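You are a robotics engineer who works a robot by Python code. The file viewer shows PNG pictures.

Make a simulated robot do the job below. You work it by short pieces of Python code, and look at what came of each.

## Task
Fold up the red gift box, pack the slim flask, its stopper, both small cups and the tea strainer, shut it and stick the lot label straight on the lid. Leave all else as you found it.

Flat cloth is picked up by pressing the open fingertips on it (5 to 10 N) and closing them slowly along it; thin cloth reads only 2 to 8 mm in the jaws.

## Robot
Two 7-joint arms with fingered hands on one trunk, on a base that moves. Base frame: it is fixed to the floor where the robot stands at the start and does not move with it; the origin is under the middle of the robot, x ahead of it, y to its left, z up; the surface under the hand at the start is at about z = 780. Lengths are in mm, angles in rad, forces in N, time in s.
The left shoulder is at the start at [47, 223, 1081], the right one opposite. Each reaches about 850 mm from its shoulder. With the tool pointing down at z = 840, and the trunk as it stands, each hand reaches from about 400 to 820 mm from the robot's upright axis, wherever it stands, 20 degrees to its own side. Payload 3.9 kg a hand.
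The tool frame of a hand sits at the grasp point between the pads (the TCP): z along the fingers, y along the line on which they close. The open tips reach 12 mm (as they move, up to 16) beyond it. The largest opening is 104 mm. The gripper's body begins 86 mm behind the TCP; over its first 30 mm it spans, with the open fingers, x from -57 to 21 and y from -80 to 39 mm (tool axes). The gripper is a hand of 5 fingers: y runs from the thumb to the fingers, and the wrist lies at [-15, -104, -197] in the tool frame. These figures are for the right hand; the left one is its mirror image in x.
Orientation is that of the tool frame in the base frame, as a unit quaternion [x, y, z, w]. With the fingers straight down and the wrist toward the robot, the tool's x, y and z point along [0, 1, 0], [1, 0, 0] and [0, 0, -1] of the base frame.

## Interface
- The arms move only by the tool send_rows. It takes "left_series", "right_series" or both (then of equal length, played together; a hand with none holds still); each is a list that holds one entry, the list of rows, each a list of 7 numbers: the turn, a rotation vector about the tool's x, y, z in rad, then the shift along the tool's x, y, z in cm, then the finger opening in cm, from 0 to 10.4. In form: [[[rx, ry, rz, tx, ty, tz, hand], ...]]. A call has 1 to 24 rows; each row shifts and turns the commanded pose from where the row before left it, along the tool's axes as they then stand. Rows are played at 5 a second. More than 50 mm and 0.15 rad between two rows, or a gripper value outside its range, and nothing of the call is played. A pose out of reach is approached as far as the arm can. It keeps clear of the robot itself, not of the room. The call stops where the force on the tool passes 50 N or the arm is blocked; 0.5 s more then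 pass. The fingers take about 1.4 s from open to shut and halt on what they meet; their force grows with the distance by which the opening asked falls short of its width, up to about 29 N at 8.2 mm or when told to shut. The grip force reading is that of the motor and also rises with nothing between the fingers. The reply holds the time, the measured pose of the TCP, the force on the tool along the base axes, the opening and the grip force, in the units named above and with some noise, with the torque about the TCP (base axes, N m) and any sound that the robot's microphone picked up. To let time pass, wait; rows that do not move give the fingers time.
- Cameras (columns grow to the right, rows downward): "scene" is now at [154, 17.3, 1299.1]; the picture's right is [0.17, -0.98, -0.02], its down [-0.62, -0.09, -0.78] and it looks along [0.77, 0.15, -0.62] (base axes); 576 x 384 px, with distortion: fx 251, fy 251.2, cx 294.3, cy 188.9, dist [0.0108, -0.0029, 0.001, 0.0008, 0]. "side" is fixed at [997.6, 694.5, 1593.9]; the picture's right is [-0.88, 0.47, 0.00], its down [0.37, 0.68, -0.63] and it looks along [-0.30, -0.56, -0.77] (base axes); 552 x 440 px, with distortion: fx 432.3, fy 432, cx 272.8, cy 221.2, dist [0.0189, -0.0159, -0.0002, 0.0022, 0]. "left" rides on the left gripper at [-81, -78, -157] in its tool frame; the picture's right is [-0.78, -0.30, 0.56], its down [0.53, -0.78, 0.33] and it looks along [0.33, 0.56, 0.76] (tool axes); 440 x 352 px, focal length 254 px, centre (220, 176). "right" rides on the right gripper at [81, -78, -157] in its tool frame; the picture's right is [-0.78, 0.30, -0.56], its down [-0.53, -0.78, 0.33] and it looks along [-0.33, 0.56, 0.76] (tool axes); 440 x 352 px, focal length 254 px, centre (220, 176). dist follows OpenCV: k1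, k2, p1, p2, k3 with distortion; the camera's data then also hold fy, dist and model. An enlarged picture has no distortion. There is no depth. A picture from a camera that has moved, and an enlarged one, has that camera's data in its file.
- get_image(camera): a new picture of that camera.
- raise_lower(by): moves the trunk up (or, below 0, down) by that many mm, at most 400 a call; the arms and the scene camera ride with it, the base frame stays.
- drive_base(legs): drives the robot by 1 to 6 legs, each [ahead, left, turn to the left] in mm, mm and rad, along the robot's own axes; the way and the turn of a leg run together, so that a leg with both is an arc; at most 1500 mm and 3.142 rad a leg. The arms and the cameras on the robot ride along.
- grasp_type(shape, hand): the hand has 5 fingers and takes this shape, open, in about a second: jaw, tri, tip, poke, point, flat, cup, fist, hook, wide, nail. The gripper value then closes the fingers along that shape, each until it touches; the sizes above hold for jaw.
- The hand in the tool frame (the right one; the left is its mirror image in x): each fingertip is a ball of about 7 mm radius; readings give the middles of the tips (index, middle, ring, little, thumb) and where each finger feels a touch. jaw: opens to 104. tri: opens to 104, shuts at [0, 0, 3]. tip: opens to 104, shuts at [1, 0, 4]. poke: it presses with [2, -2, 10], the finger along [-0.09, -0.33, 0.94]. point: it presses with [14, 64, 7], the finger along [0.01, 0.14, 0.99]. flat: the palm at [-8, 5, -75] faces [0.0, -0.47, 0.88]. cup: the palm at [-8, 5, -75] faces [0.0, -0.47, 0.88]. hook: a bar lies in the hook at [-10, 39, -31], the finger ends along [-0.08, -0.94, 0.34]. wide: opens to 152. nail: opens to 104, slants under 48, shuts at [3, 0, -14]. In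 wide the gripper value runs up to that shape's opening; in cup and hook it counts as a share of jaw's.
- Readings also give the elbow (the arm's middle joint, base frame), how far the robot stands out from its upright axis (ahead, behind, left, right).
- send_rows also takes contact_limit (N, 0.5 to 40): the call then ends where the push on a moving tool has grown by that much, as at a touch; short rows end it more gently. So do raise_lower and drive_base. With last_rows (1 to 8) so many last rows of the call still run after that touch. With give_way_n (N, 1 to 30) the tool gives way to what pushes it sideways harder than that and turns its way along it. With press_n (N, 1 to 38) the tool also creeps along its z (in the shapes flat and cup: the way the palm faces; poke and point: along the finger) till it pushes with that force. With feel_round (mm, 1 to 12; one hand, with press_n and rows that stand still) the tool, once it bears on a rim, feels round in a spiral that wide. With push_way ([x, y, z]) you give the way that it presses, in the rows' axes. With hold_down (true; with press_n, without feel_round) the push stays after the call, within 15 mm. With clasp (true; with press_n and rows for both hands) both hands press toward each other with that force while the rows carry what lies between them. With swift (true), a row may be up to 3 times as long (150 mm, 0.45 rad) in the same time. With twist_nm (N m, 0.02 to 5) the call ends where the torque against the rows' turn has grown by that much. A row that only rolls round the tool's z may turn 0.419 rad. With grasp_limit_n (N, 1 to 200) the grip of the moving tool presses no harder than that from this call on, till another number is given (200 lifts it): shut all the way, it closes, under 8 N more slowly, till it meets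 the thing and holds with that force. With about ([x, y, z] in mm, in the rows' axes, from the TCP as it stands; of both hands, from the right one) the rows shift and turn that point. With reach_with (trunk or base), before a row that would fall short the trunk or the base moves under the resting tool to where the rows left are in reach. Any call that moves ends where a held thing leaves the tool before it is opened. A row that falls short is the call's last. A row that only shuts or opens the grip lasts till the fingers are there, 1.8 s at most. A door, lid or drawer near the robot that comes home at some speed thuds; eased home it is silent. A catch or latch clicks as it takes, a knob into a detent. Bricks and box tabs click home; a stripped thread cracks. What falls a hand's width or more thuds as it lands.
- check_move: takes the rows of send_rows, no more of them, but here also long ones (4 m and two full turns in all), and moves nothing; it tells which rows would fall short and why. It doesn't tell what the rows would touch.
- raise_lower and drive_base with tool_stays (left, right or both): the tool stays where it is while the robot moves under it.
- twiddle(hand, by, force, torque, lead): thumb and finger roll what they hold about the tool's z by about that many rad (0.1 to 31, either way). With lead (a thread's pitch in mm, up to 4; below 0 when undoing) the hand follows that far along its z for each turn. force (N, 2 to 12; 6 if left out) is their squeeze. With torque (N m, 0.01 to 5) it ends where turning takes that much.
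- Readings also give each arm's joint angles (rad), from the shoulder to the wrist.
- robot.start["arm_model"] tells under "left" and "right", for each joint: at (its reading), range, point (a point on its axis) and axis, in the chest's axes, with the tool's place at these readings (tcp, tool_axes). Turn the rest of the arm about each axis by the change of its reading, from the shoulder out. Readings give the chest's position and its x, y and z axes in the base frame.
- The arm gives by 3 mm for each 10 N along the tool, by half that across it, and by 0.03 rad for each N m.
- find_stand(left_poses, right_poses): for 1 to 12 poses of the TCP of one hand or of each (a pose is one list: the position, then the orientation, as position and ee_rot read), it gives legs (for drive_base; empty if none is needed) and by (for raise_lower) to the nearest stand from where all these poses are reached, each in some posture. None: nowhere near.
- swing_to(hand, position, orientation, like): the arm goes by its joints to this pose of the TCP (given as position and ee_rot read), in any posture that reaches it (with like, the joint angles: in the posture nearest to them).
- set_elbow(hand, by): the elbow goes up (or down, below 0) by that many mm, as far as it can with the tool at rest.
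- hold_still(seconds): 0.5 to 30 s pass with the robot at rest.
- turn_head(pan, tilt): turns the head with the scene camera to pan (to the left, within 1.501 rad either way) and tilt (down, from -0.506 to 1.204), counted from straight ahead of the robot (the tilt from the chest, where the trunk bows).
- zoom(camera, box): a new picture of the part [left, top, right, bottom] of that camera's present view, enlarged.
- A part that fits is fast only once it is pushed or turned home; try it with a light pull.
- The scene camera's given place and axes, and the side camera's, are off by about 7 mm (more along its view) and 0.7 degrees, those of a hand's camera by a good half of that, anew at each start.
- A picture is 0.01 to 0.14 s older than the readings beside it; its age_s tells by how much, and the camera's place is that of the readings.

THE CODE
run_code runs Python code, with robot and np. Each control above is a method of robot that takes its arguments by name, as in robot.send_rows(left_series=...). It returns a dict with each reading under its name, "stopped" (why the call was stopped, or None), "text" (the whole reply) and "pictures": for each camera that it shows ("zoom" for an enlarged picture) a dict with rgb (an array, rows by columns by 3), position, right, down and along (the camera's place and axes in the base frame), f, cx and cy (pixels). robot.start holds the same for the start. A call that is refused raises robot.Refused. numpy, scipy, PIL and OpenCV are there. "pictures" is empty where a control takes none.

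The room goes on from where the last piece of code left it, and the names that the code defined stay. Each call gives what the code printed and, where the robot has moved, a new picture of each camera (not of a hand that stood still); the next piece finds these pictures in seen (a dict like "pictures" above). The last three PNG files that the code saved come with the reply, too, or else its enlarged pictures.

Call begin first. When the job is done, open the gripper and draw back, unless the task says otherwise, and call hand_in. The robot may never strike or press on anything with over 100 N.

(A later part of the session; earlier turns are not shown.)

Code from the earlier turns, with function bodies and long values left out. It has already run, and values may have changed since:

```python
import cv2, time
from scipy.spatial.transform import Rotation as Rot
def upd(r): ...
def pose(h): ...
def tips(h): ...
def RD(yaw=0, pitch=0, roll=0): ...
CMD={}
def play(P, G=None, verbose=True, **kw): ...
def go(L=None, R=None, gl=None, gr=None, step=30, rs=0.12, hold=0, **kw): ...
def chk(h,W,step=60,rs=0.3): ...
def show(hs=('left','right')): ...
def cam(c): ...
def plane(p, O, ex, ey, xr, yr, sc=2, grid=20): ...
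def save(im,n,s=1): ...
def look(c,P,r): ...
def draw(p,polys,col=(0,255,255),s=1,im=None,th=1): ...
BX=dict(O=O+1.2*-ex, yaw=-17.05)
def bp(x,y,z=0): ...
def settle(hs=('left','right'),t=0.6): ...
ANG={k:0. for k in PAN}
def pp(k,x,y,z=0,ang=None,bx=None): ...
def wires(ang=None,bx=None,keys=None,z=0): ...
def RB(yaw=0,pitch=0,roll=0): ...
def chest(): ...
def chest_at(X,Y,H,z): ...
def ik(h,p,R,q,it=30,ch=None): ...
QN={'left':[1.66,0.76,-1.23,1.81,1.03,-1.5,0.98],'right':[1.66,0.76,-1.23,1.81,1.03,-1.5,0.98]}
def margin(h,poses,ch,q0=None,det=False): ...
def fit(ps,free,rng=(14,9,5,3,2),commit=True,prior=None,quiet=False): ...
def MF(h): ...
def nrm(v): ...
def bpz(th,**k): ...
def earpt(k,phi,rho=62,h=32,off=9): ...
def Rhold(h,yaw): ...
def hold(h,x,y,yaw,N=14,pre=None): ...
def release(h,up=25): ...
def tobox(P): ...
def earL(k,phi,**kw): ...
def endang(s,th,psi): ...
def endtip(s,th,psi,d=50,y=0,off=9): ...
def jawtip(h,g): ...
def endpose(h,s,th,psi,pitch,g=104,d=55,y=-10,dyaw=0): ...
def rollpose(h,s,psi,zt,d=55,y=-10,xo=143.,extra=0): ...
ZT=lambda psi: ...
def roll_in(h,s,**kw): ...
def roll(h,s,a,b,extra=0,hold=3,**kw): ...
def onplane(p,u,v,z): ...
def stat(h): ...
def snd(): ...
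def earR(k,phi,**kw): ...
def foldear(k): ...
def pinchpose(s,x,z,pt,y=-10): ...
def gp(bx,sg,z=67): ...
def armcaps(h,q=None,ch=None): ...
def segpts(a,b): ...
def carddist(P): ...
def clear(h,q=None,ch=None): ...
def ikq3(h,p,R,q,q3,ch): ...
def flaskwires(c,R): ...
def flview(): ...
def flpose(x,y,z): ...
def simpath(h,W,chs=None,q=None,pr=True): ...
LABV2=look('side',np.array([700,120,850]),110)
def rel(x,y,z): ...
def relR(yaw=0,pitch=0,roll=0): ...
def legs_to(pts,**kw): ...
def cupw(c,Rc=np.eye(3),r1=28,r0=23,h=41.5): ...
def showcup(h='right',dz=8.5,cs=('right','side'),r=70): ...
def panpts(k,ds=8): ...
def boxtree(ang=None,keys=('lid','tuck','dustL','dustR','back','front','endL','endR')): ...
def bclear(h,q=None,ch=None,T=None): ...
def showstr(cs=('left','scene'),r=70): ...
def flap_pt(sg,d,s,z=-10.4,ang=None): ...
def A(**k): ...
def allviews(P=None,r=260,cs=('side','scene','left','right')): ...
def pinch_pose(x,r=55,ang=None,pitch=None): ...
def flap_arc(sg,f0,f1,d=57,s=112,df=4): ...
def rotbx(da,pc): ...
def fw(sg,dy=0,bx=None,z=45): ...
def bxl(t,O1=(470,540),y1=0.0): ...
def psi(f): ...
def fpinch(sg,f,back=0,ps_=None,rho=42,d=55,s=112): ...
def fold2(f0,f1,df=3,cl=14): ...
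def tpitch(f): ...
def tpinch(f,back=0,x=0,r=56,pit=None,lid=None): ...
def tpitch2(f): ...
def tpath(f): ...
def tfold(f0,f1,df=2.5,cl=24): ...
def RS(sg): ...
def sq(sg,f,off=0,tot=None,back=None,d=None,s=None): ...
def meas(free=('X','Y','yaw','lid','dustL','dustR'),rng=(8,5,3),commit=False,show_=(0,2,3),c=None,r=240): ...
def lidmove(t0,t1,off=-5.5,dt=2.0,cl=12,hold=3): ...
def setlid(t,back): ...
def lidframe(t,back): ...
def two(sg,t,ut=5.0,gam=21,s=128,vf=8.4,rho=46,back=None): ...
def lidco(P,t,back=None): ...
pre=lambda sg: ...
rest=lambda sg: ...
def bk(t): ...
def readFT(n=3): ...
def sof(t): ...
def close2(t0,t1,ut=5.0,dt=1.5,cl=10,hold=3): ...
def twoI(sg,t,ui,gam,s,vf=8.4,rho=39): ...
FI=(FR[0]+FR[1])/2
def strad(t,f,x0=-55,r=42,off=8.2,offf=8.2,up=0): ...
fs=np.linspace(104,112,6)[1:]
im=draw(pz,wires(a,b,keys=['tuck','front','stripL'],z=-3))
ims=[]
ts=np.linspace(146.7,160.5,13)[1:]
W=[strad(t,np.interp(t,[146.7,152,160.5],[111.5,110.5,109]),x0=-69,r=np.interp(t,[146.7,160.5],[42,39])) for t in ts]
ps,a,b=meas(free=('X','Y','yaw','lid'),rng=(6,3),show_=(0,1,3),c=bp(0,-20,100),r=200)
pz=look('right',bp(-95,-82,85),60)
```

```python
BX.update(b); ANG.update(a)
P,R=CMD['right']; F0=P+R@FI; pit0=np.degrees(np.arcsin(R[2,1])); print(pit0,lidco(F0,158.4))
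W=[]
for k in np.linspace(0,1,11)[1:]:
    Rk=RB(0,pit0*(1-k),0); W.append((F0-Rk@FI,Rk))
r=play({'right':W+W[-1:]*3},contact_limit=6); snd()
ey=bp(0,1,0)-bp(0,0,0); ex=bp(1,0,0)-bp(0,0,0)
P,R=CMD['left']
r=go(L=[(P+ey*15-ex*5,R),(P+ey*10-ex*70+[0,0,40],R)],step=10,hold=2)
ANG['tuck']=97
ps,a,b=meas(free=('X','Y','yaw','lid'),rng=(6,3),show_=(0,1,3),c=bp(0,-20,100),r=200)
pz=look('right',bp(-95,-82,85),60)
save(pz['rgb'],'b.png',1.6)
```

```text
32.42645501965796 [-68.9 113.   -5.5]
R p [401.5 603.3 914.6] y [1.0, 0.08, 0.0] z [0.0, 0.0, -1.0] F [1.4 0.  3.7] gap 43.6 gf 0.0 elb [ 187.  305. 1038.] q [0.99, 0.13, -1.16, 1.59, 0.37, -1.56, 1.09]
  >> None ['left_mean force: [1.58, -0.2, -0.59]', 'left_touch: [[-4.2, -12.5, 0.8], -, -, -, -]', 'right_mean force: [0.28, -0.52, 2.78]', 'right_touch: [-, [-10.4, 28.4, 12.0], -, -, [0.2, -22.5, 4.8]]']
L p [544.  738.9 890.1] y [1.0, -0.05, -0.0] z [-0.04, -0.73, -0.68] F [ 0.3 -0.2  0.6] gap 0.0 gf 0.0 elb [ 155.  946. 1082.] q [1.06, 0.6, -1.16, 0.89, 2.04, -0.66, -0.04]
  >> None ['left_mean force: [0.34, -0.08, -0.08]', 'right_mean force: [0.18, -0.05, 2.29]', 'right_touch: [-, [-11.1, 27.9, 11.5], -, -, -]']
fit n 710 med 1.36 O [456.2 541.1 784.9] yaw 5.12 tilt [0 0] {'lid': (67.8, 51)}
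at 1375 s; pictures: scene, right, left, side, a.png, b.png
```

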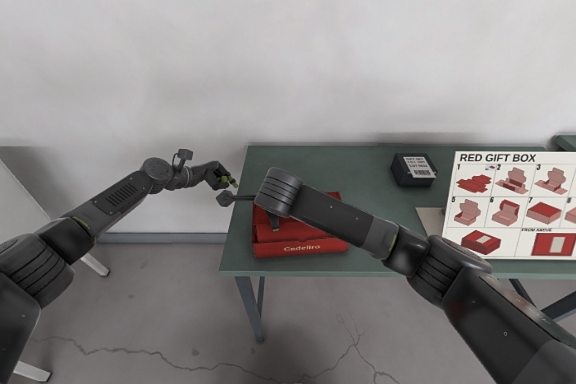

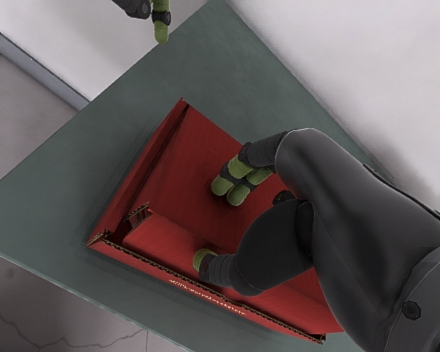

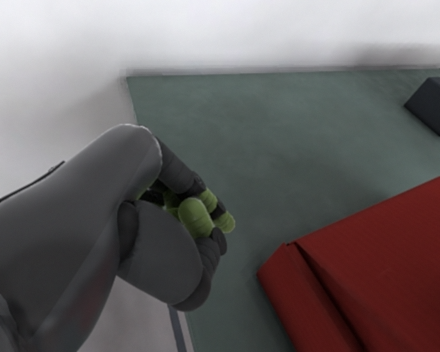

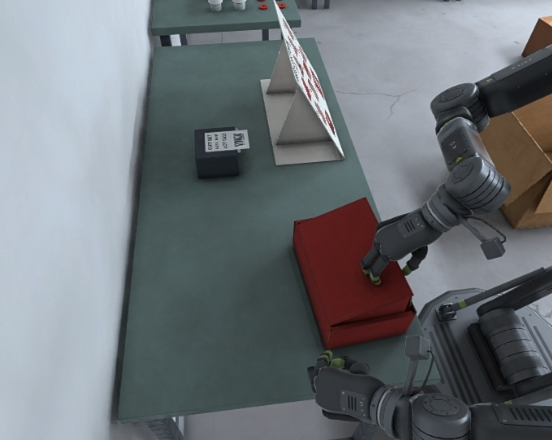

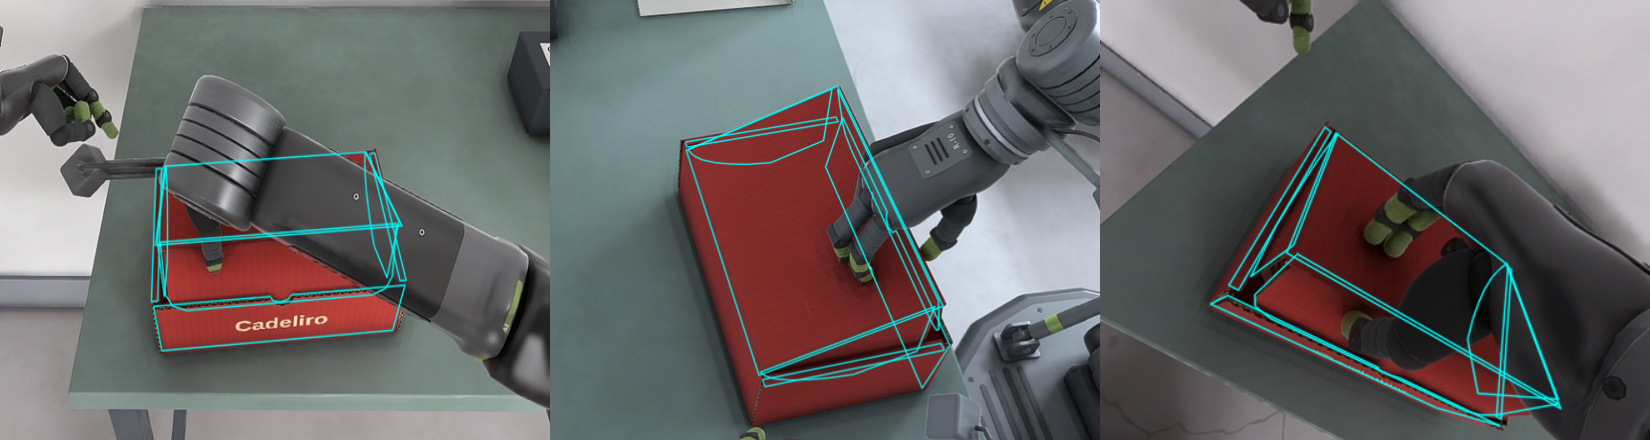

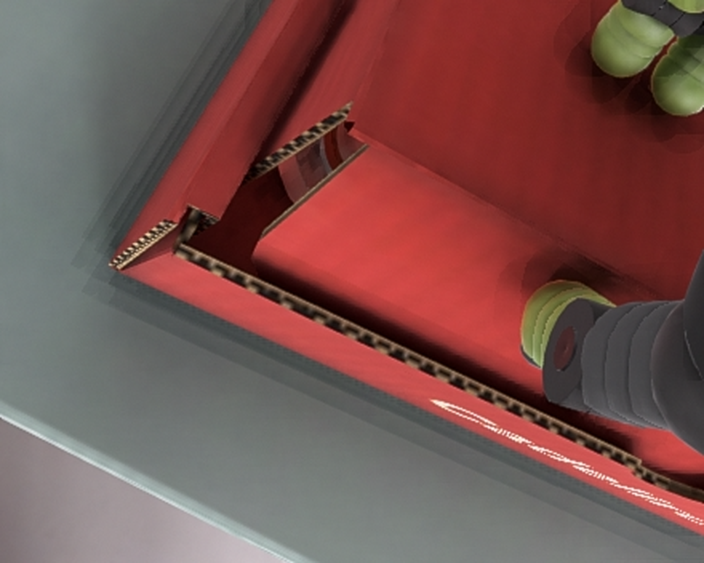

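```python
BX.update(b); ANG.update(a); settle(['right'])
P,R=CMD['right']; c0=lidco(P+R@FI,158); print(c0)
def press(t,x,s,n=-7.0):
    Rl,o=lidframe(t,90); R=RB(0,0,0); return (o+Rl@np.array([x,s,n])-R@FI,R)
ts=np.linspace(158,176,19)[1:]
W=[press(t,np.interp(t,[158,176],[c0[0],-35]),np.interp(t,[158,176],[c0[1],122]),c0[2]) for t in ts]
r=play({'right':W+W[-1:]*3},contact_limit=6); snd()
setlid(175.5,90); ANG['tuck']=91
ps,a,b=meas(free=('X','Y','yaw','lid'),rng=(6,3),show_=(0,1,3),c=bp(0,-20,80),r=200)
pz=look('right',bp(-95,-70,85),70)
save(pz['rgb'],'b.png',1.6)
```

```text
[-67.6 111.1  -5.7]
R p [382.6 570.1 881.3] y [1.0, 0.09, 0.0] z [0.0, -0.01, -1.0] F [ 0.  -0.6  1.8] gap 45.0 gf 0.1 elb [ 166.  268. 1017.] q [0.9, 0.24, -1.17, 1.7, 0.33, -1.52, 1.09]
  >> None ['left_mean force: [-0.26, -0.01, -0.02]', 'right_mean force: [0.47, 0.41, 1.37]', 'right_touch: [-, [-12.1, 27.9, 12.6], -, -, -]']
fit n 816 med 1.14 O [456.5 541.  784.9] yaw 5.2 tilt [0 0] {'lid': (82.4, 80)}
at 1380 s; pictures: scene, right, side, a.png, b.png
```

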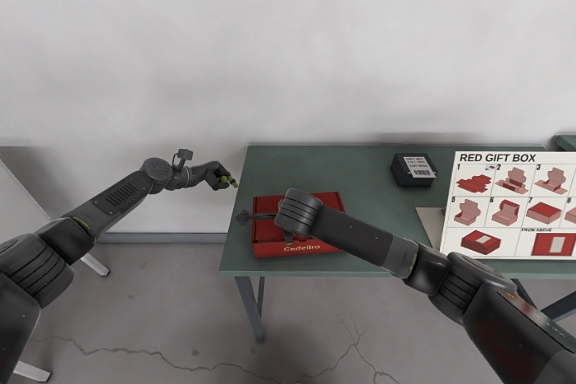

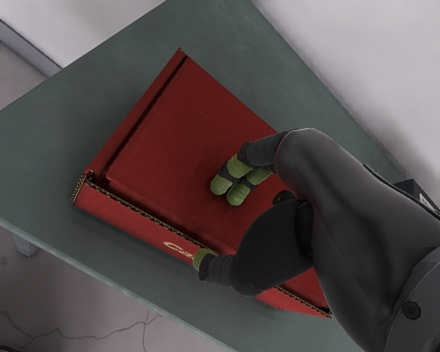

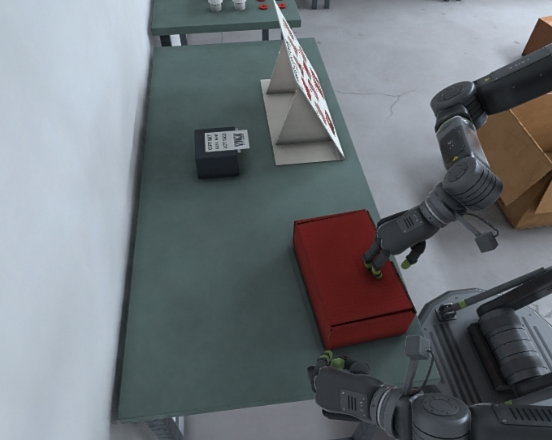

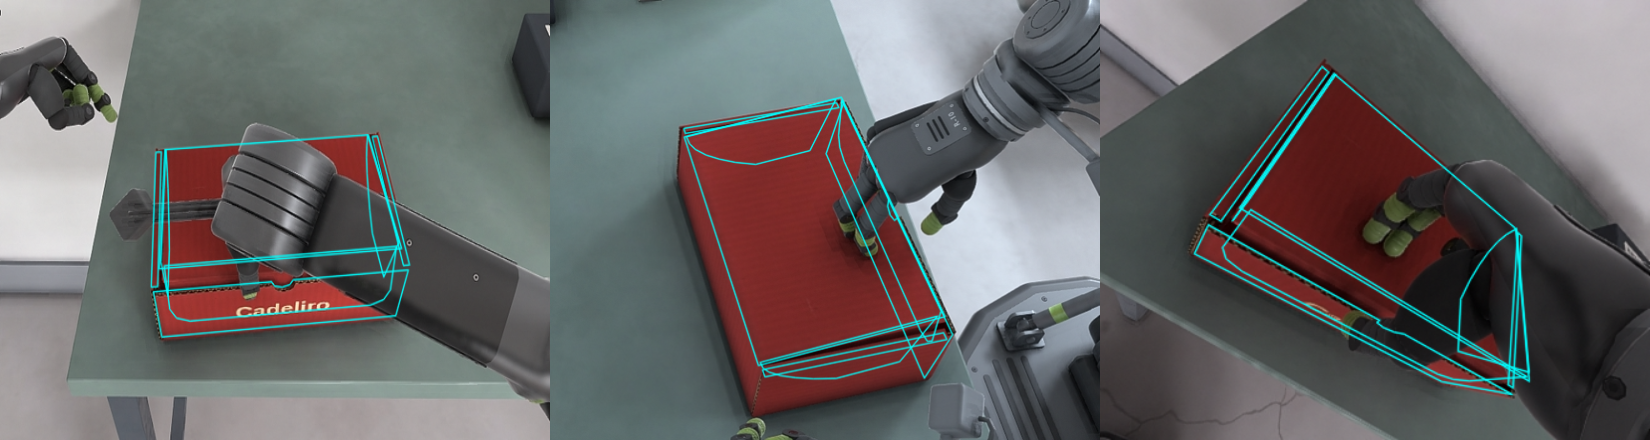

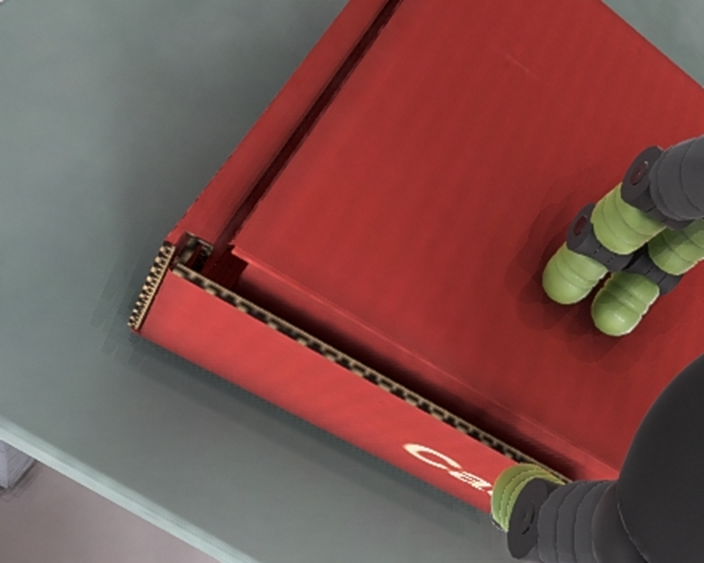

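```python
BX.update(b); settle(['right'])
for t in (177.5,179,180.5,182,183,184,185):
    r=play({'right':[press(t-0.5,-30,122,c0[2]),press(t,-30,122,c0[2])]+[press(t,-30,122,c0[2])]*3},verbose=False); 
    F=MF('right'); print(t,tobox(pose('right')[0]+pose('right')[1]@FI).round(1),F); snd()
    if F[2]>4.5: break
setlid(180,90)
ps,a,b=meas(free=('X','Y','yaw','lid'),rng=(6,3),show_=(0,1,3),c=bp(0,-20,80),r=200)
pz=look('right',bp(-95,-70,85),70)
save(pz['rgb'],'b.png',1.6)
```

```text
177.5 [-30.1 -40.4  93. ] [-0.1, 0.8, 2.0]
179 [-27.9 -40.6  88. ] [0.2, -0.7, 1.5]
180.5 [-29.7 -40.   85. ] [0.3, -0.0, 2.2]
182 [-30.2 -39.4  82.6] [0.3, -0.0, 4.1]
183 [-30.9 -40.1  83.7] [-0.7, -0.8, 6.8]
fit n 764 med 1.15 O [456.3 540.7 784.9] yaw 5.29 tilt [0 0] {'lid': (87.9, 57)}
at 1387 s; pictures: scene, right, side, a.png, b.png
```

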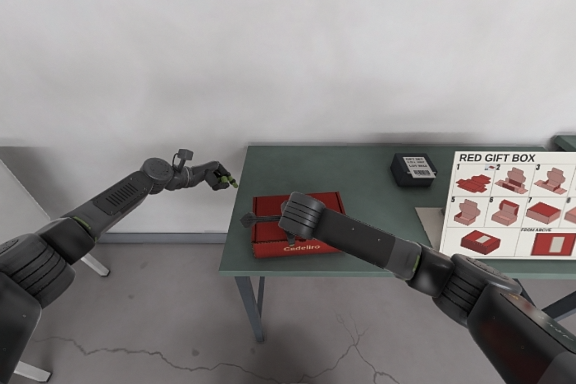

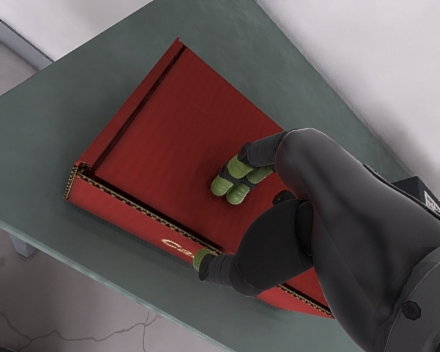

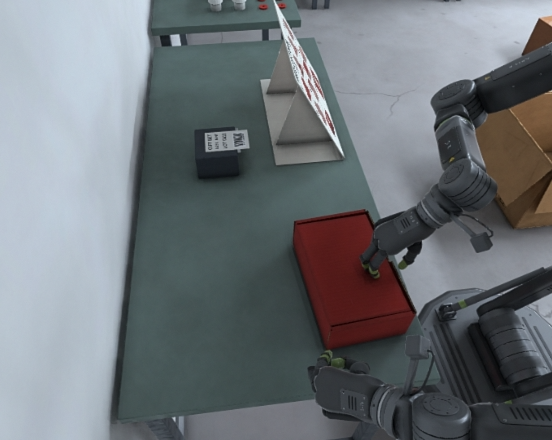

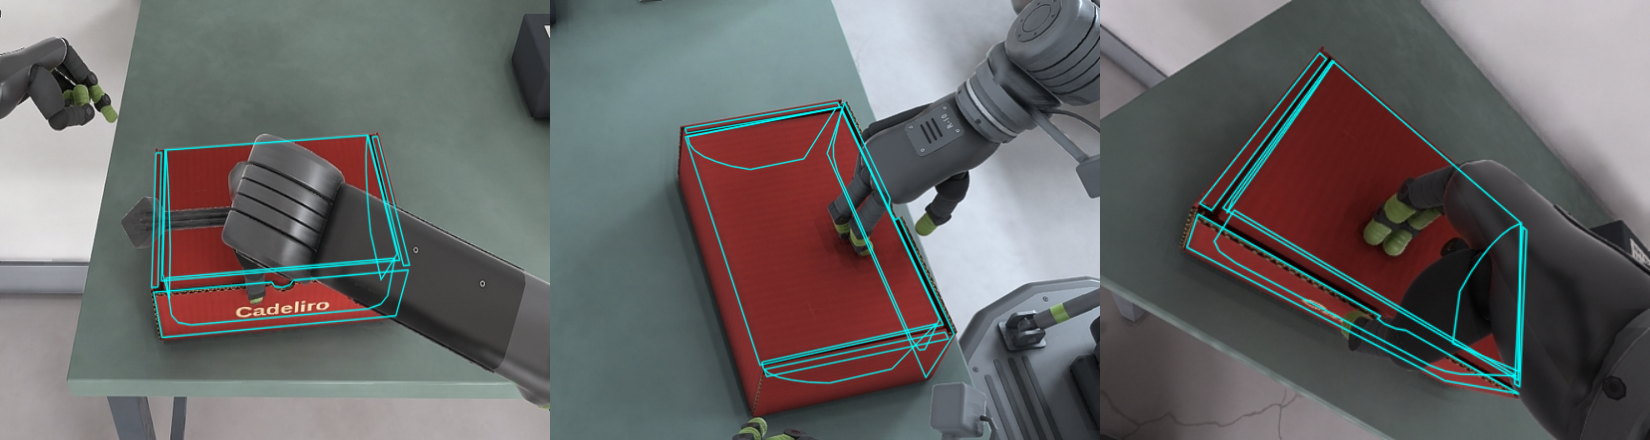

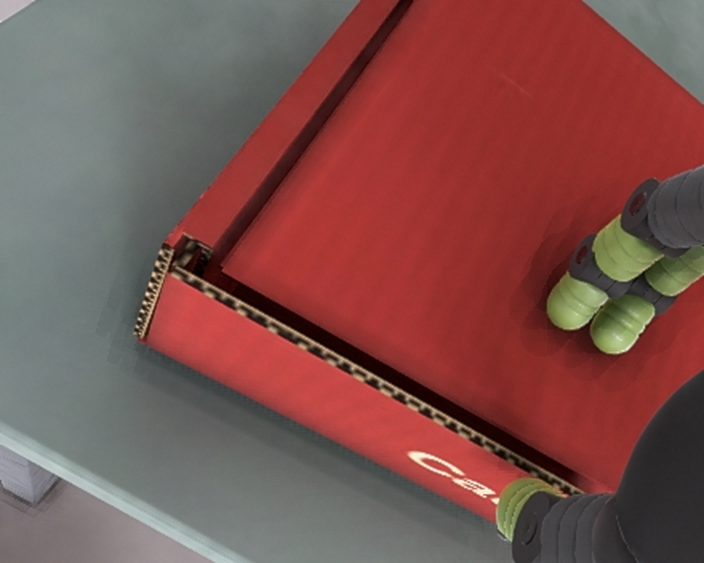

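```python
r=play({'right':[press(182.2,-30,122,c0[2])]*3}); 
upd(robot.hold_still(seconds=25)); print(MF('right')); snd()
for t in (181,180,179,178,176,174,171):
    r=play({'right':[press(t,-30,122,c0[2])]*5},verbose=False); 
    F=MF('right'); print(t,tobox(pose('right')[0]+pose('right')[1]@FI).round(1),F,'right_touch' in r['text']); snd()
pz=look('right',bp(-95,-70,85),70); p2=look('side',bp(0,0,70),170)
save(np.hstack([cv2.resize(pz['rgb'],(550,440)),p2['rgb'][:440]]),'b.png',1.3)
```

```text
R p [384.2 565.1 872.7] y [1.0, 0.09, 0.0] z [0.0, 0.0, -1.0] F [-0.9  1.5  4.7] gap 44.9 gf 0.0 elb [ 167.  263. 1018.] q [0.9, 0.26, -1.19, 1.69, 0.34, -1.49, 1.1]
  >> None ['left_mean force: [-0.15, 0.01, -0.27]', 'right_mean force: [-0.34, 0.89, 5.19]', 'right_touch: [[12.0, 31.6, 11.6], [-11.9, 29.0, 11.6], -, -, -]']
[0.4, 0.1, 4.4]
181 [-29.3 -39.   84.1] [-0.1, 0.1, 1.9] True
180 [-29.8 -40.2  86.7] [-0.2, 0.0, -0.2] False
179 [-30.  -40.2  88.3] [0.3, 0.1, -0.2] False
178 [-28.5 -40.2  89.9] [-0.2, 0.2, -0.1] False
176 [-29.5 -39.1  94.6] [-0.1, -0.1, -0.3] False
174 [-30.  -39.1  99.8] [-0.3, 0.1, 0.1] False
171 [-30.4 -37.5 106. ] [-0.1, -0.1, -0.2] False
at 1421 s; pictures: scene, right, side, b.png
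```

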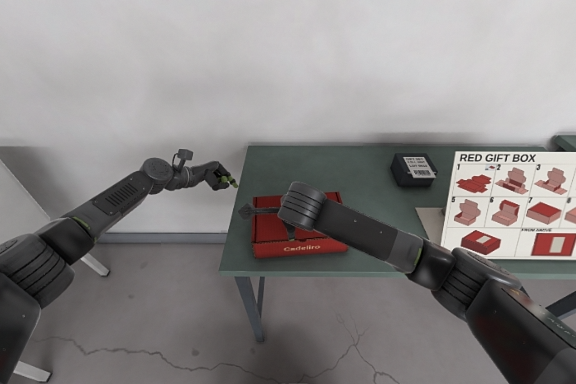

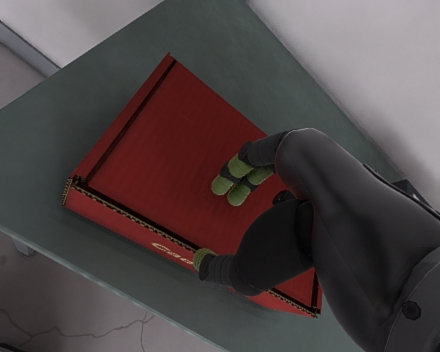

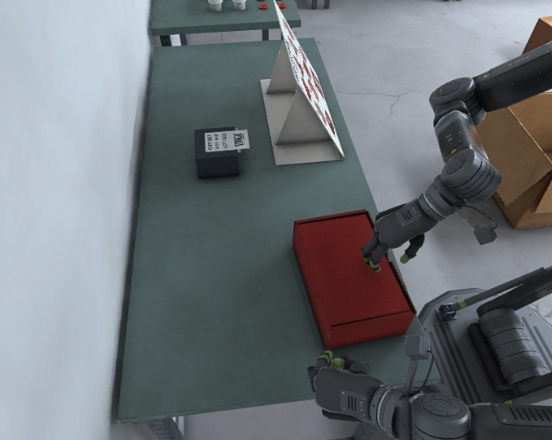

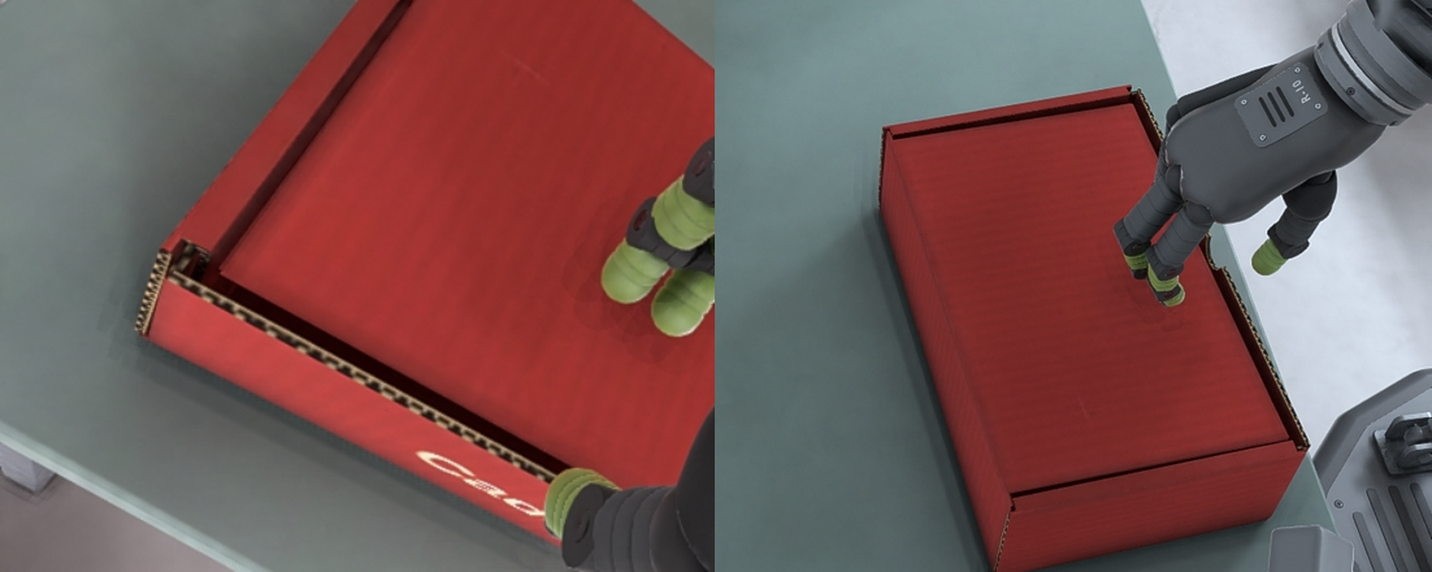

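```python
r=go(R=[(bp(0,-40,200),RB(0)),(np.array([520,330,1060.]),RD(-10,0,0))],L=[(np.array([480,780,1020.]),RD(0,0,-25))],step=25,hold=2); print(clear('right'))
settle()
setlid(181,90); ANG.update(tuck=88,dustL=89,dustR=89)
ps=[look('scene',bp(0,0,60),190),look('side',bp(0,0,60),190),cam('left')]
fit(ps,['X','Y','yaw','front'],rng=(5,3,2))
save(np.hstack([ps[0]['rgb'],cv2.resize(ps[1]['rgb'],(480,384))]),'a.png',1.4)
LC=np.array([683,113,856.5])
p1=look('right',LC,100); p2=look('scene',LC,100)
save(np.hstack([cv2.resize(p1['rgb'],(480,384)),p2['rgb']]),'b.png',1.4)
```

```text
L p [ 479.9  778.7 1018.6] y [1.0, 0.01, -0.0] z [-0.0, -0.42, -0.91] F [-0.3  0.4  1.2] gap 0.0 gf 0.0 elb [ 114. 1030. 1197.] q [1.48, 0.95, -1.49, 1.56, 1.41, -0.81, 0.79]
R p [ 520.6  329.3 1058.8] y [0.99, -0.17, -0.01] z [-0.01, 0.01, -1.0] F [ 0.4 -0.   0.2] gap 45.9 gf 0.2 elb [ 191.  173. 1130.] q [1.23, 0.54, -0.83, 1.42, 0.68, -1.58, 0.73]
  >> None ['left_mean force: [-0.2, 0.24, -0.06]', 'right_mean force: [0.22, -0.41, -0.13]']
{'upper': 267, 'fore': 229, 'wrist': 233, 'hand': 144, 'cam': 286}
fit n 679 med 0.67 O [456.3 540.  784.9] yaw 5.42 tilt [0 0] {'front': (86.1, 97)}
at 1425 s; pictures: scene, right, left, side, a.png, b.png
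```

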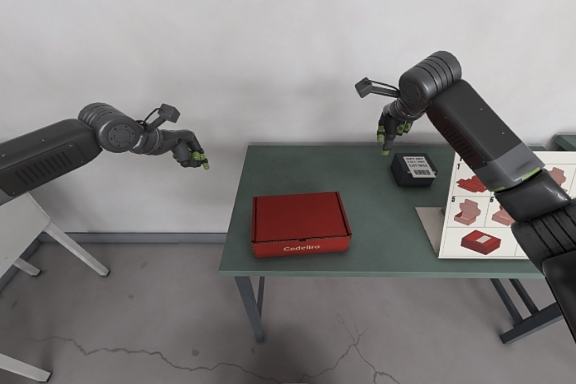

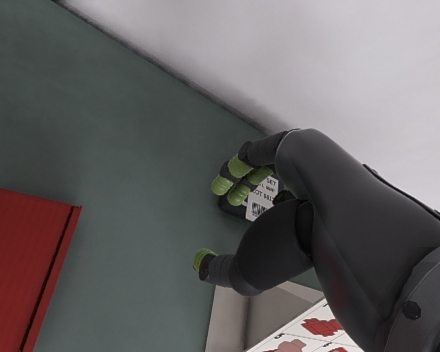

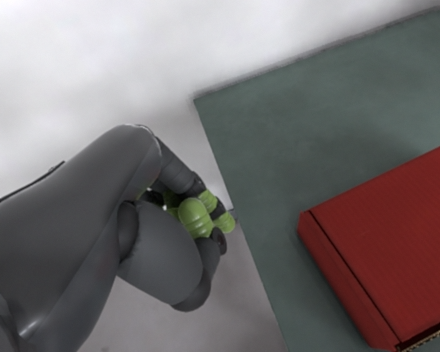

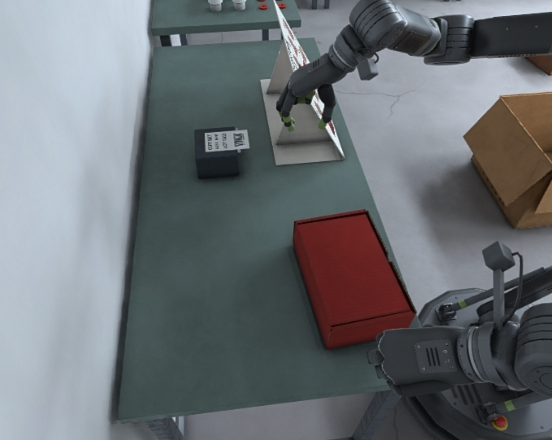

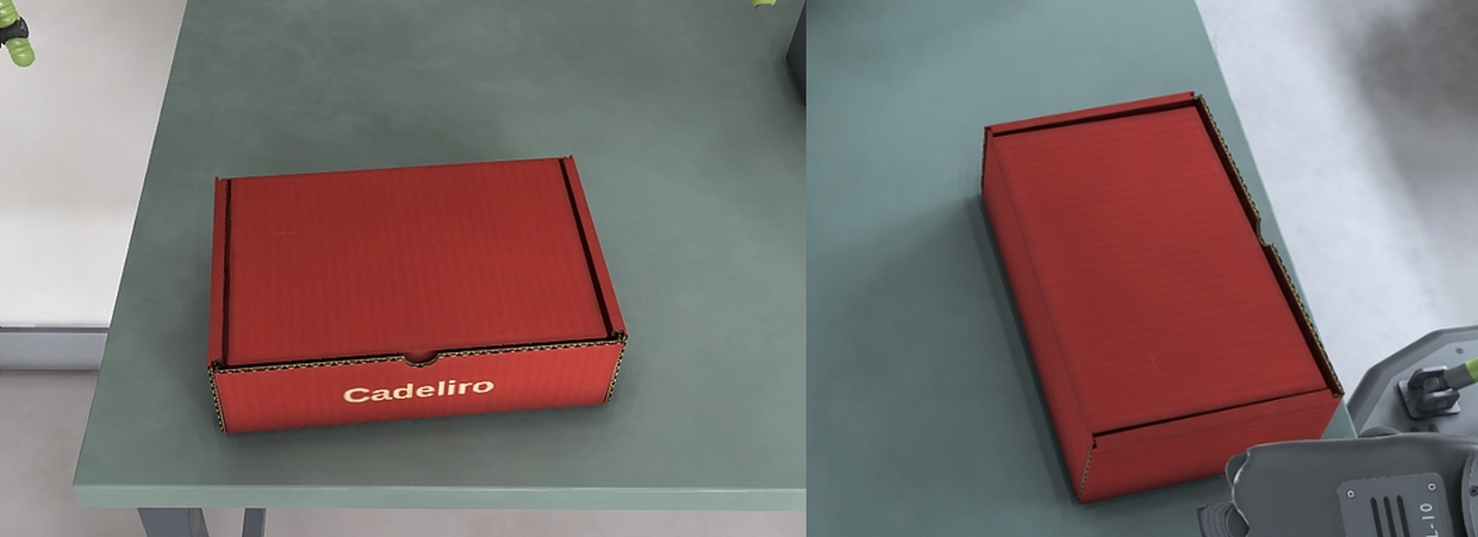

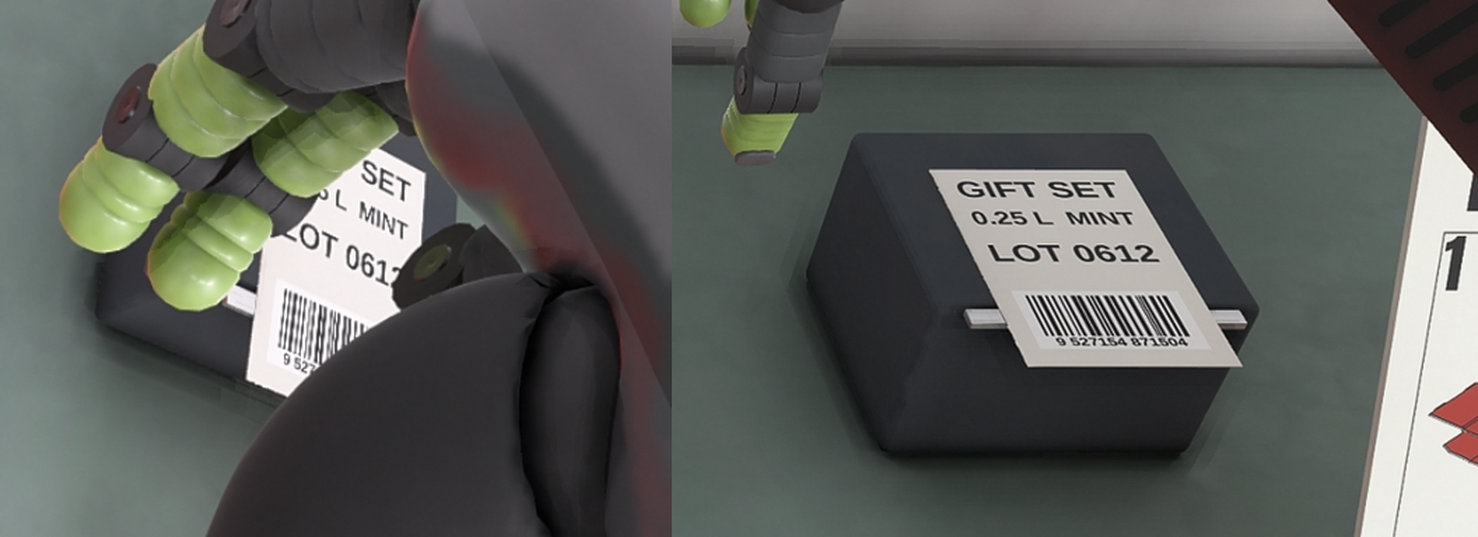

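```python
def d2(u,v): return ((u-672)/1.4,v/1.4)
for k,uv,z in [('label nearL',(1028,367),856.5),('label nearR',(1243,366),856.5),('label farL',(929,169),856.5),('bar frontL top',(970,322),855),('bar backL top',(964,310),855),('bar frontR',(1248,322),855),('body FL top',(938,311),853),('body FR top',(1260,309),853),('body FL bottom',(882,453),782),('body FR bottom',(1184,453),782),('body BL top',(853,134),853)]:
    print(k,onplane(p2,*d2(*uv),z).round(1))
for k,uv,z in [('bar L front',(380.5,263),855),('bar L back',(365,264),855),('bar R front',(365,133.5),855),('body FL top',(364,283),853),('body FL bot',(372,385),782)]:
    print('side',k,onplane(LABV2,*uv,z).round(1))
p3=look('side',np.array([520,60,860.]),170); p4=look('scene',np.array([480,100,880.]),200)
save(np.hstack([cv2.resize(p3['rgb'],(480,384)),p4['rgb']]),'a.png',1.5)
```

```text
label nearL [626.6 149.3 856.5]
label nearR [627.6  72.7 856.5]
label farL [741.8 149.5 856.5]
bar frontL top [652.6 161.2 855. ]
bar backL top [659.3 161.3 855. ]
bar frontR [653.3  60.1 855. ]
body FL top [661.  169.6 853. ]
body FR top [662.9  51.1 853. ]
body FL bottom [659.8 169.8 782. ]
body FR bottom [660.6  52.9 782. ]
body BL top [769.  170.3 853. ]
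side bar L front [650.5 162.  855. ]
side bar L back [658.1 161.9 855. ]
side bar R front [650.8  62.  855. ]
side body FL top [659.5 173.2 853. ]
side body FL bot [659.5 170.9 782. ]
at 1425 s; pictures: a.png
```

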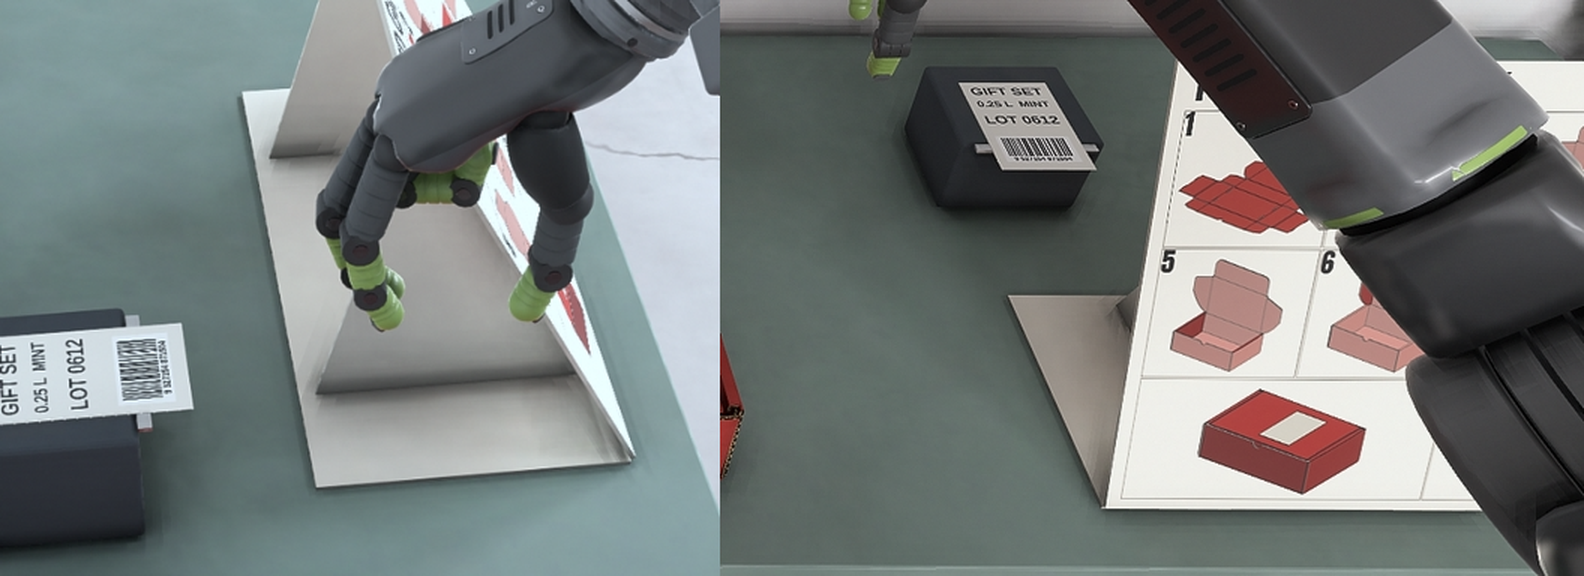

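```python
def RLab(tau=33,ps=42,yaw=0):
    t,p=np.radians([tau,ps]); y=np.array([np.sin(t),0,np.cos(t)]); z=np.array([np.cos(p)*np.cos(t),-np.sin(p),-np.cos(p)*np.sin(t)])
    return Rot.from_euler('z',yaw,degrees=True).as_matrix()@np.c_[np.cross(y,z),y,z]
PM=np.array([0,-1.5,3.5])
def lp(c,R): return (np.asarray(c,float)-R@PM,R)
BT=boxtree(keys=('lid','back','front','endL','endR','stripL','stripR'))
GP=np.array([640,131,860.5])
res=[]
for tau,ps_ in ((33,40),(36,45)):
  R=RLab(tau,ps_)
  Rp=[lp(GP+[-45,25,0],R),lp(GP,R),lp(GP+[14,0,55],R),lp(GP+[-10,40,120],R)]
  for X in (-100,-50,0,50):
    for Y in (450,550,650):
      for H in (0,-15,-30):
        for z in (1214,1140,1060):
          ch=chest_at(X,Y,np.radians(H),z); S=ch[0]+ch[1]@[38,-223,0]; d=np.linalg.norm(Rp[1][0]+R@[-15,-104,-197]-S)
          if d>605: continue
          m=margin('right',Rp,ch); q,err,pts=ik('right',*Rp[1],QN['right'],it=60,ch=ch)
          res.append((round(m,2),tau,X,Y,H,z,round(d),min(clear('right',q,ch).values()),min(bclear('right',q,ch).values()),pts[3].round().tolist(),pts[5].round().tolist()))
res.sort(key=lambda r:-r[0])
for r_ in res[:25]: print(r_)
```

```text
(np.float64(0.6), 33, -100, 550, 0, 1060, 531, 29, 91, [179.0, 121.0, 926.0], [447.0, 249.0, 863.0])
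(np.float64(0.6), 33, -100, 650, 0, 1060, 555, 39, 88, [157.0, 195.0, 934.0], [447.0, 249.0, 863.0])
(np.float64(0.6), 33, -50, 450, -15, 1060, 535, 15, 92, [199.0, 78.0, 897.0], [447.0, 249.0, 863.0])
(np.float64(0.6), 33, -50, 550, 0, 1140, 546, 32, 88, [188.0, 134.0, 970.0], [447.0, 249.0, 863.0])
(np.float64(0.6), 33, -50, 550, 0, 1060, 485, 20, 91, [196.0, 90.0, 926.0], [447.0, 249.0, 863.0])
(np.float64(0.6), 33, -50, 550, -15, 1060, 539, 30, 92, [173.0, 128.0, 910.0], [447.0, 249.0, 863.0])
(np.float64(0.6), 33, -50, 650, 0, 1060, 511, 38, 88, [168.0, 162.0, 944.0], [447.0, 249.0, 863.0])
(np.float64(0.6), 33, 0, 450, -15, 1140, 548, 21, 91, [198.0, 93.0, 939.0], [447.0, 249.0, 863.0])
(np.float64(0.6), 33, 0, 550, 0, 1140, 504, 25, 89, [203.0, 103.0, 970.0], [447.0, 249.0, 863.0])
(np.float64(0.6), 33, 0, 550, -15, 1140, 553, 35, 88, [177.0, 146.0, 954.0], [447.0, 249.0, 863.0])
(np.float64(0.6), 33, 0, 550, -15, 1060, 493, 21, 92, [187.0, 98.0, 903.0], [447.0, 249.0, 863.0])
(np.float64(0.6), 33, 0, 650, 0, 1140, 529, 35, 85, [182.0, 174.0, 991.0], [447.0, 249.0, 863.0])
(np.float64(0.6), 33, 0, 650, 0, 1060, 469, 33, 88, [181.0, 138.0, 959.0], [447.0, 249.0, 863.0])
(np.float64(0.6), 33, 0, 650, -15, 1060, 517, 39, 90, [160.0, 169.0, 917.0], [447.0, 249.0, 863.0])
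(np.float64(0.6), 33, 50, 450, -15, 1140, 505, 13, 92, [209.0, 68.0, 918.0], [447.0, 249.0, 863.0])
(np.float64(0.6), 33, 50, 550, 0, 1214, 525, 29, 86, [215.0, 119.0, 1009.0], [447.0, 249.0, 863.0])
(np.float64(0.6), 33, 50, 550, -15, 1140, 511, 28, 90, [188.0, 116.0, 947.0], [447.0, 249.0, 863.0])
(np.float64(0.6), 33, 50, 550, -15, 1060, 448, 14, 92, [201.0, 75.0, 897.0], [447.0, 249.0, 863.0])
(np.float64(0.6), 33, 50, 550, -30, 1060, 503, 25, 92, [176.0, 115.0, 890.0], [447.0, 249.0, 863.0])
(np.float64(0.6), 33, 50, 650, 0, 1214, 549, 31, 83, [202.0, 191.0, 1032.0], [447.0, 249.0, 863.0])
(np.float64(0.6), 33, 50, 650, 0, 1140, 490, 35, 85, [198.0, 150.0, 1005.0], [447.0, 249.0, 863.0])
(np.float64(0.6), 33, 50, 650, -15, 1140, 535, 37, 87, [168.0, 188.0, 964.0], [447.0, 249.0, 863.0])
(np.float64(0.6), 33, 50, 650, -15, 1060, 474, 34, 91, [169.0, 144.0, 923.0], [447.0, 249.0, 863.0])
(np.float64(0.6), 33, 50, 650, -30, 1060, 528, 42, 91, [152.0, 188.0, 901.0], [447.0, 249.0, 863.0])
(np.float64(0.6), 36, -100, 550, 0, 1060, 537, 37, 80, [190.0, 132.0, 928.0], [456.0, 262.0, 867.0])
at 1425 s; pictures: none, as the robot has not moved
```

```python
r=go(R=[(np.array([440,470,1080.]),RD(0,0,0))],step=30)
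upd(robot.turn_head(pan=-0.85,tilt=0.6))
cu=np.array([0,-1.,0]); cv_=np.array([518-369,0,1046-782.]); cv_/=np.linalg.norm(cv_); co=np.array([369,148,782.])
pcard=look('scene',co+cu*310+cv_*45,105)
```

```text
R p [ 439.6  470.9 1080.4] y [1.0, -0.01, 0.01] z [0.01, -0.0, -1.0] F [-0.9 -0.5  0. ] gap 45.9 gf 0.2 elb [ 212.  224. 1125.] q [1.24, 0.37, -0.9, 1.71, 0.67, -1.78, 0.92]
at 1429 s; pictures: scene, right, side, 1719_zoom.png
```

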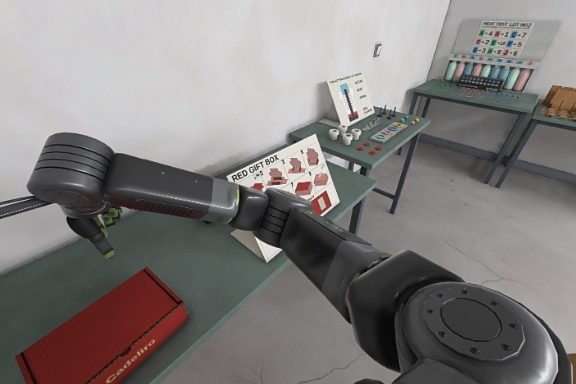

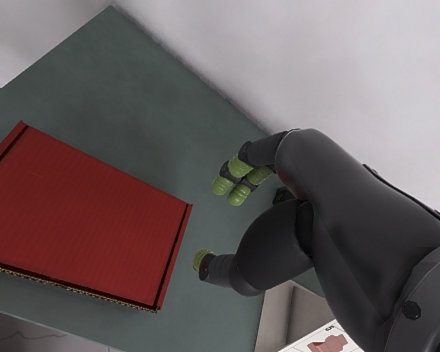

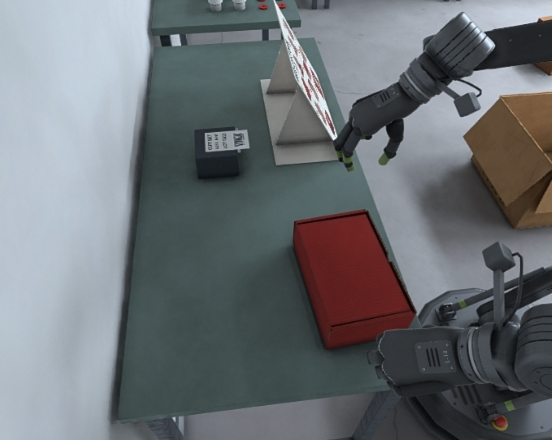

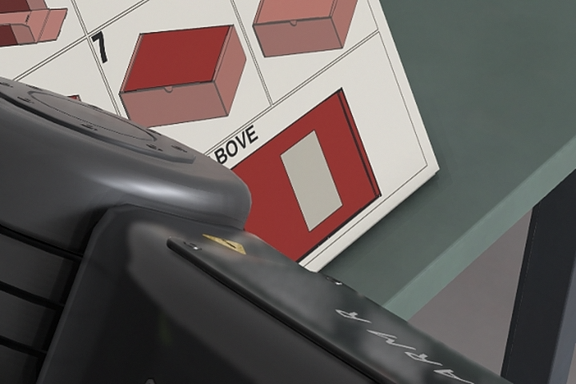

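```python
im=plane(pcard,co,cu,cv_,(220,424),(0,110),sc=5,grid=10)
save(im,'a.png',1)
```

```text
at 1429 s; pictures: a.png
```

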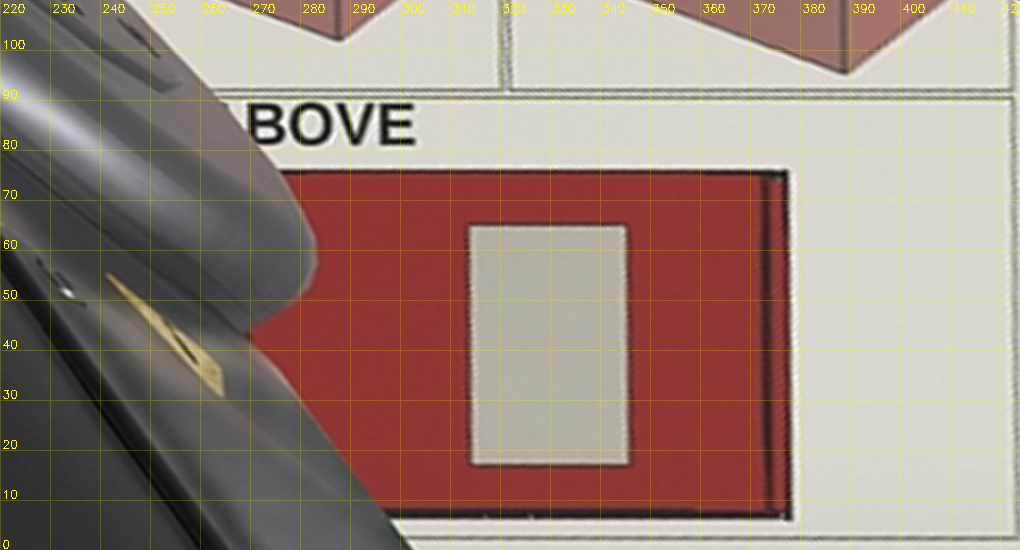

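View /workdir/runs/start0/930_zoom.png

```text
The path /workdir/runs/start0/930_zoom.png does not exist. Please provide a valid path.
```

```python
r=go(L=[(rel(470,270,1100),relR())],step=30)
legs_to([(0,700,0)])
upd(robot.raise_lower(by=-70)); settle(); upd(robot.turn_head(pan=-0.6,tilt=0.7)); show(); print(chest()[0])
RG=RLab(34,44)
W=[(np.array([570,400,1030.]),RD(-15,25,0)),lp([585,230,1000],RG),lp([590,185,900],RG),lp(GP+[-40,22,0],RG),lp(GP,RG)]
r1=chk('right',W); q,o=simpath('right',W)
```

```text
L p [ 359.3  824.9 1098.2] y [1.0, 0.0, 0.0] z [0.0, -0.01, -1.0] F [ 0.1 -0.2  0.1] gap 0.0 gf 0.1 elb [  58. 1069. 1248.] q [1.7, 1.15, -1.47, 2.07, 1.2, -1.33, 0.95]
base [ -0.5 703.    0. ] None
L p [ 461.6  973.3 1029.4] y [1.0, 0.0, -0.0] z [-0.0, -0.01, -1.0] F [ 0.4 -0.6  0.6] gap 0.0 gf 0.1 elb [ 184. 1207. 1103.] q [1.24, 1.07, -0.84, 2.11, 1.09, -1.58, 0.86]
R p [ 543.1  622.2 1010. ] y [1.0, -0.01, 0.0] z [0.0, -0.0, -1.0] F [-0.5  0.2 -0.2] gap 45.9 gf 0.2 elb [ 312.  417. 1007.] q [1.1, 0.23, -0.66, 1.76, 0.44, -1.92, 0.74]
[ -13.8  701.1 1155.1]
right every row is in reach
right fingertips at the last pose, as now bent (base frame): [[666.0, -115.0, 883.0], [652.0, -122.0, 890.0], [604.0, -71.0, 889.0], [591.0, -71.0, 896.0], [629.0, -106.0, 838.0]]
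[ 570.  400. 1030.] err 0.0 mj 0.5 elb [ 200.  200. 1144.] {'upper': 213, 'fore': 225, 'wrist': 271, 'hand': 207, 'cam': 329}
[ 584.  232. 1003.] err 0.0 mj 0.7 elb [ 154.  191. 1060.] {'upper': 265, 'fore': 170, 'wrist': 157, 'hand': 85, 'cam': 212}
[589. 187. 903.] err 0.0 mj 0.86 elb [ 141.  208. 1008.] {'upper': 253, 'fore': 115, 'wrist': 97, 'hand': 59, 'cam': 164}
[599. 155. 863.] err 0.0 mj 0.99 elb [142. 224. 982.] {'upper': 243, 'fore': 81, 'wrist': 62, 'hand': 52, 'cam': 137}
[639. 133. 863.] err 0.0 mj 1.03 elb [174. 245. 977.] {'upper': 221, 'fore': 60, 'wrist': 47, 'hand': 56, 'cam': 129}
at 1437 s; pictures: scene, right, left, side
```

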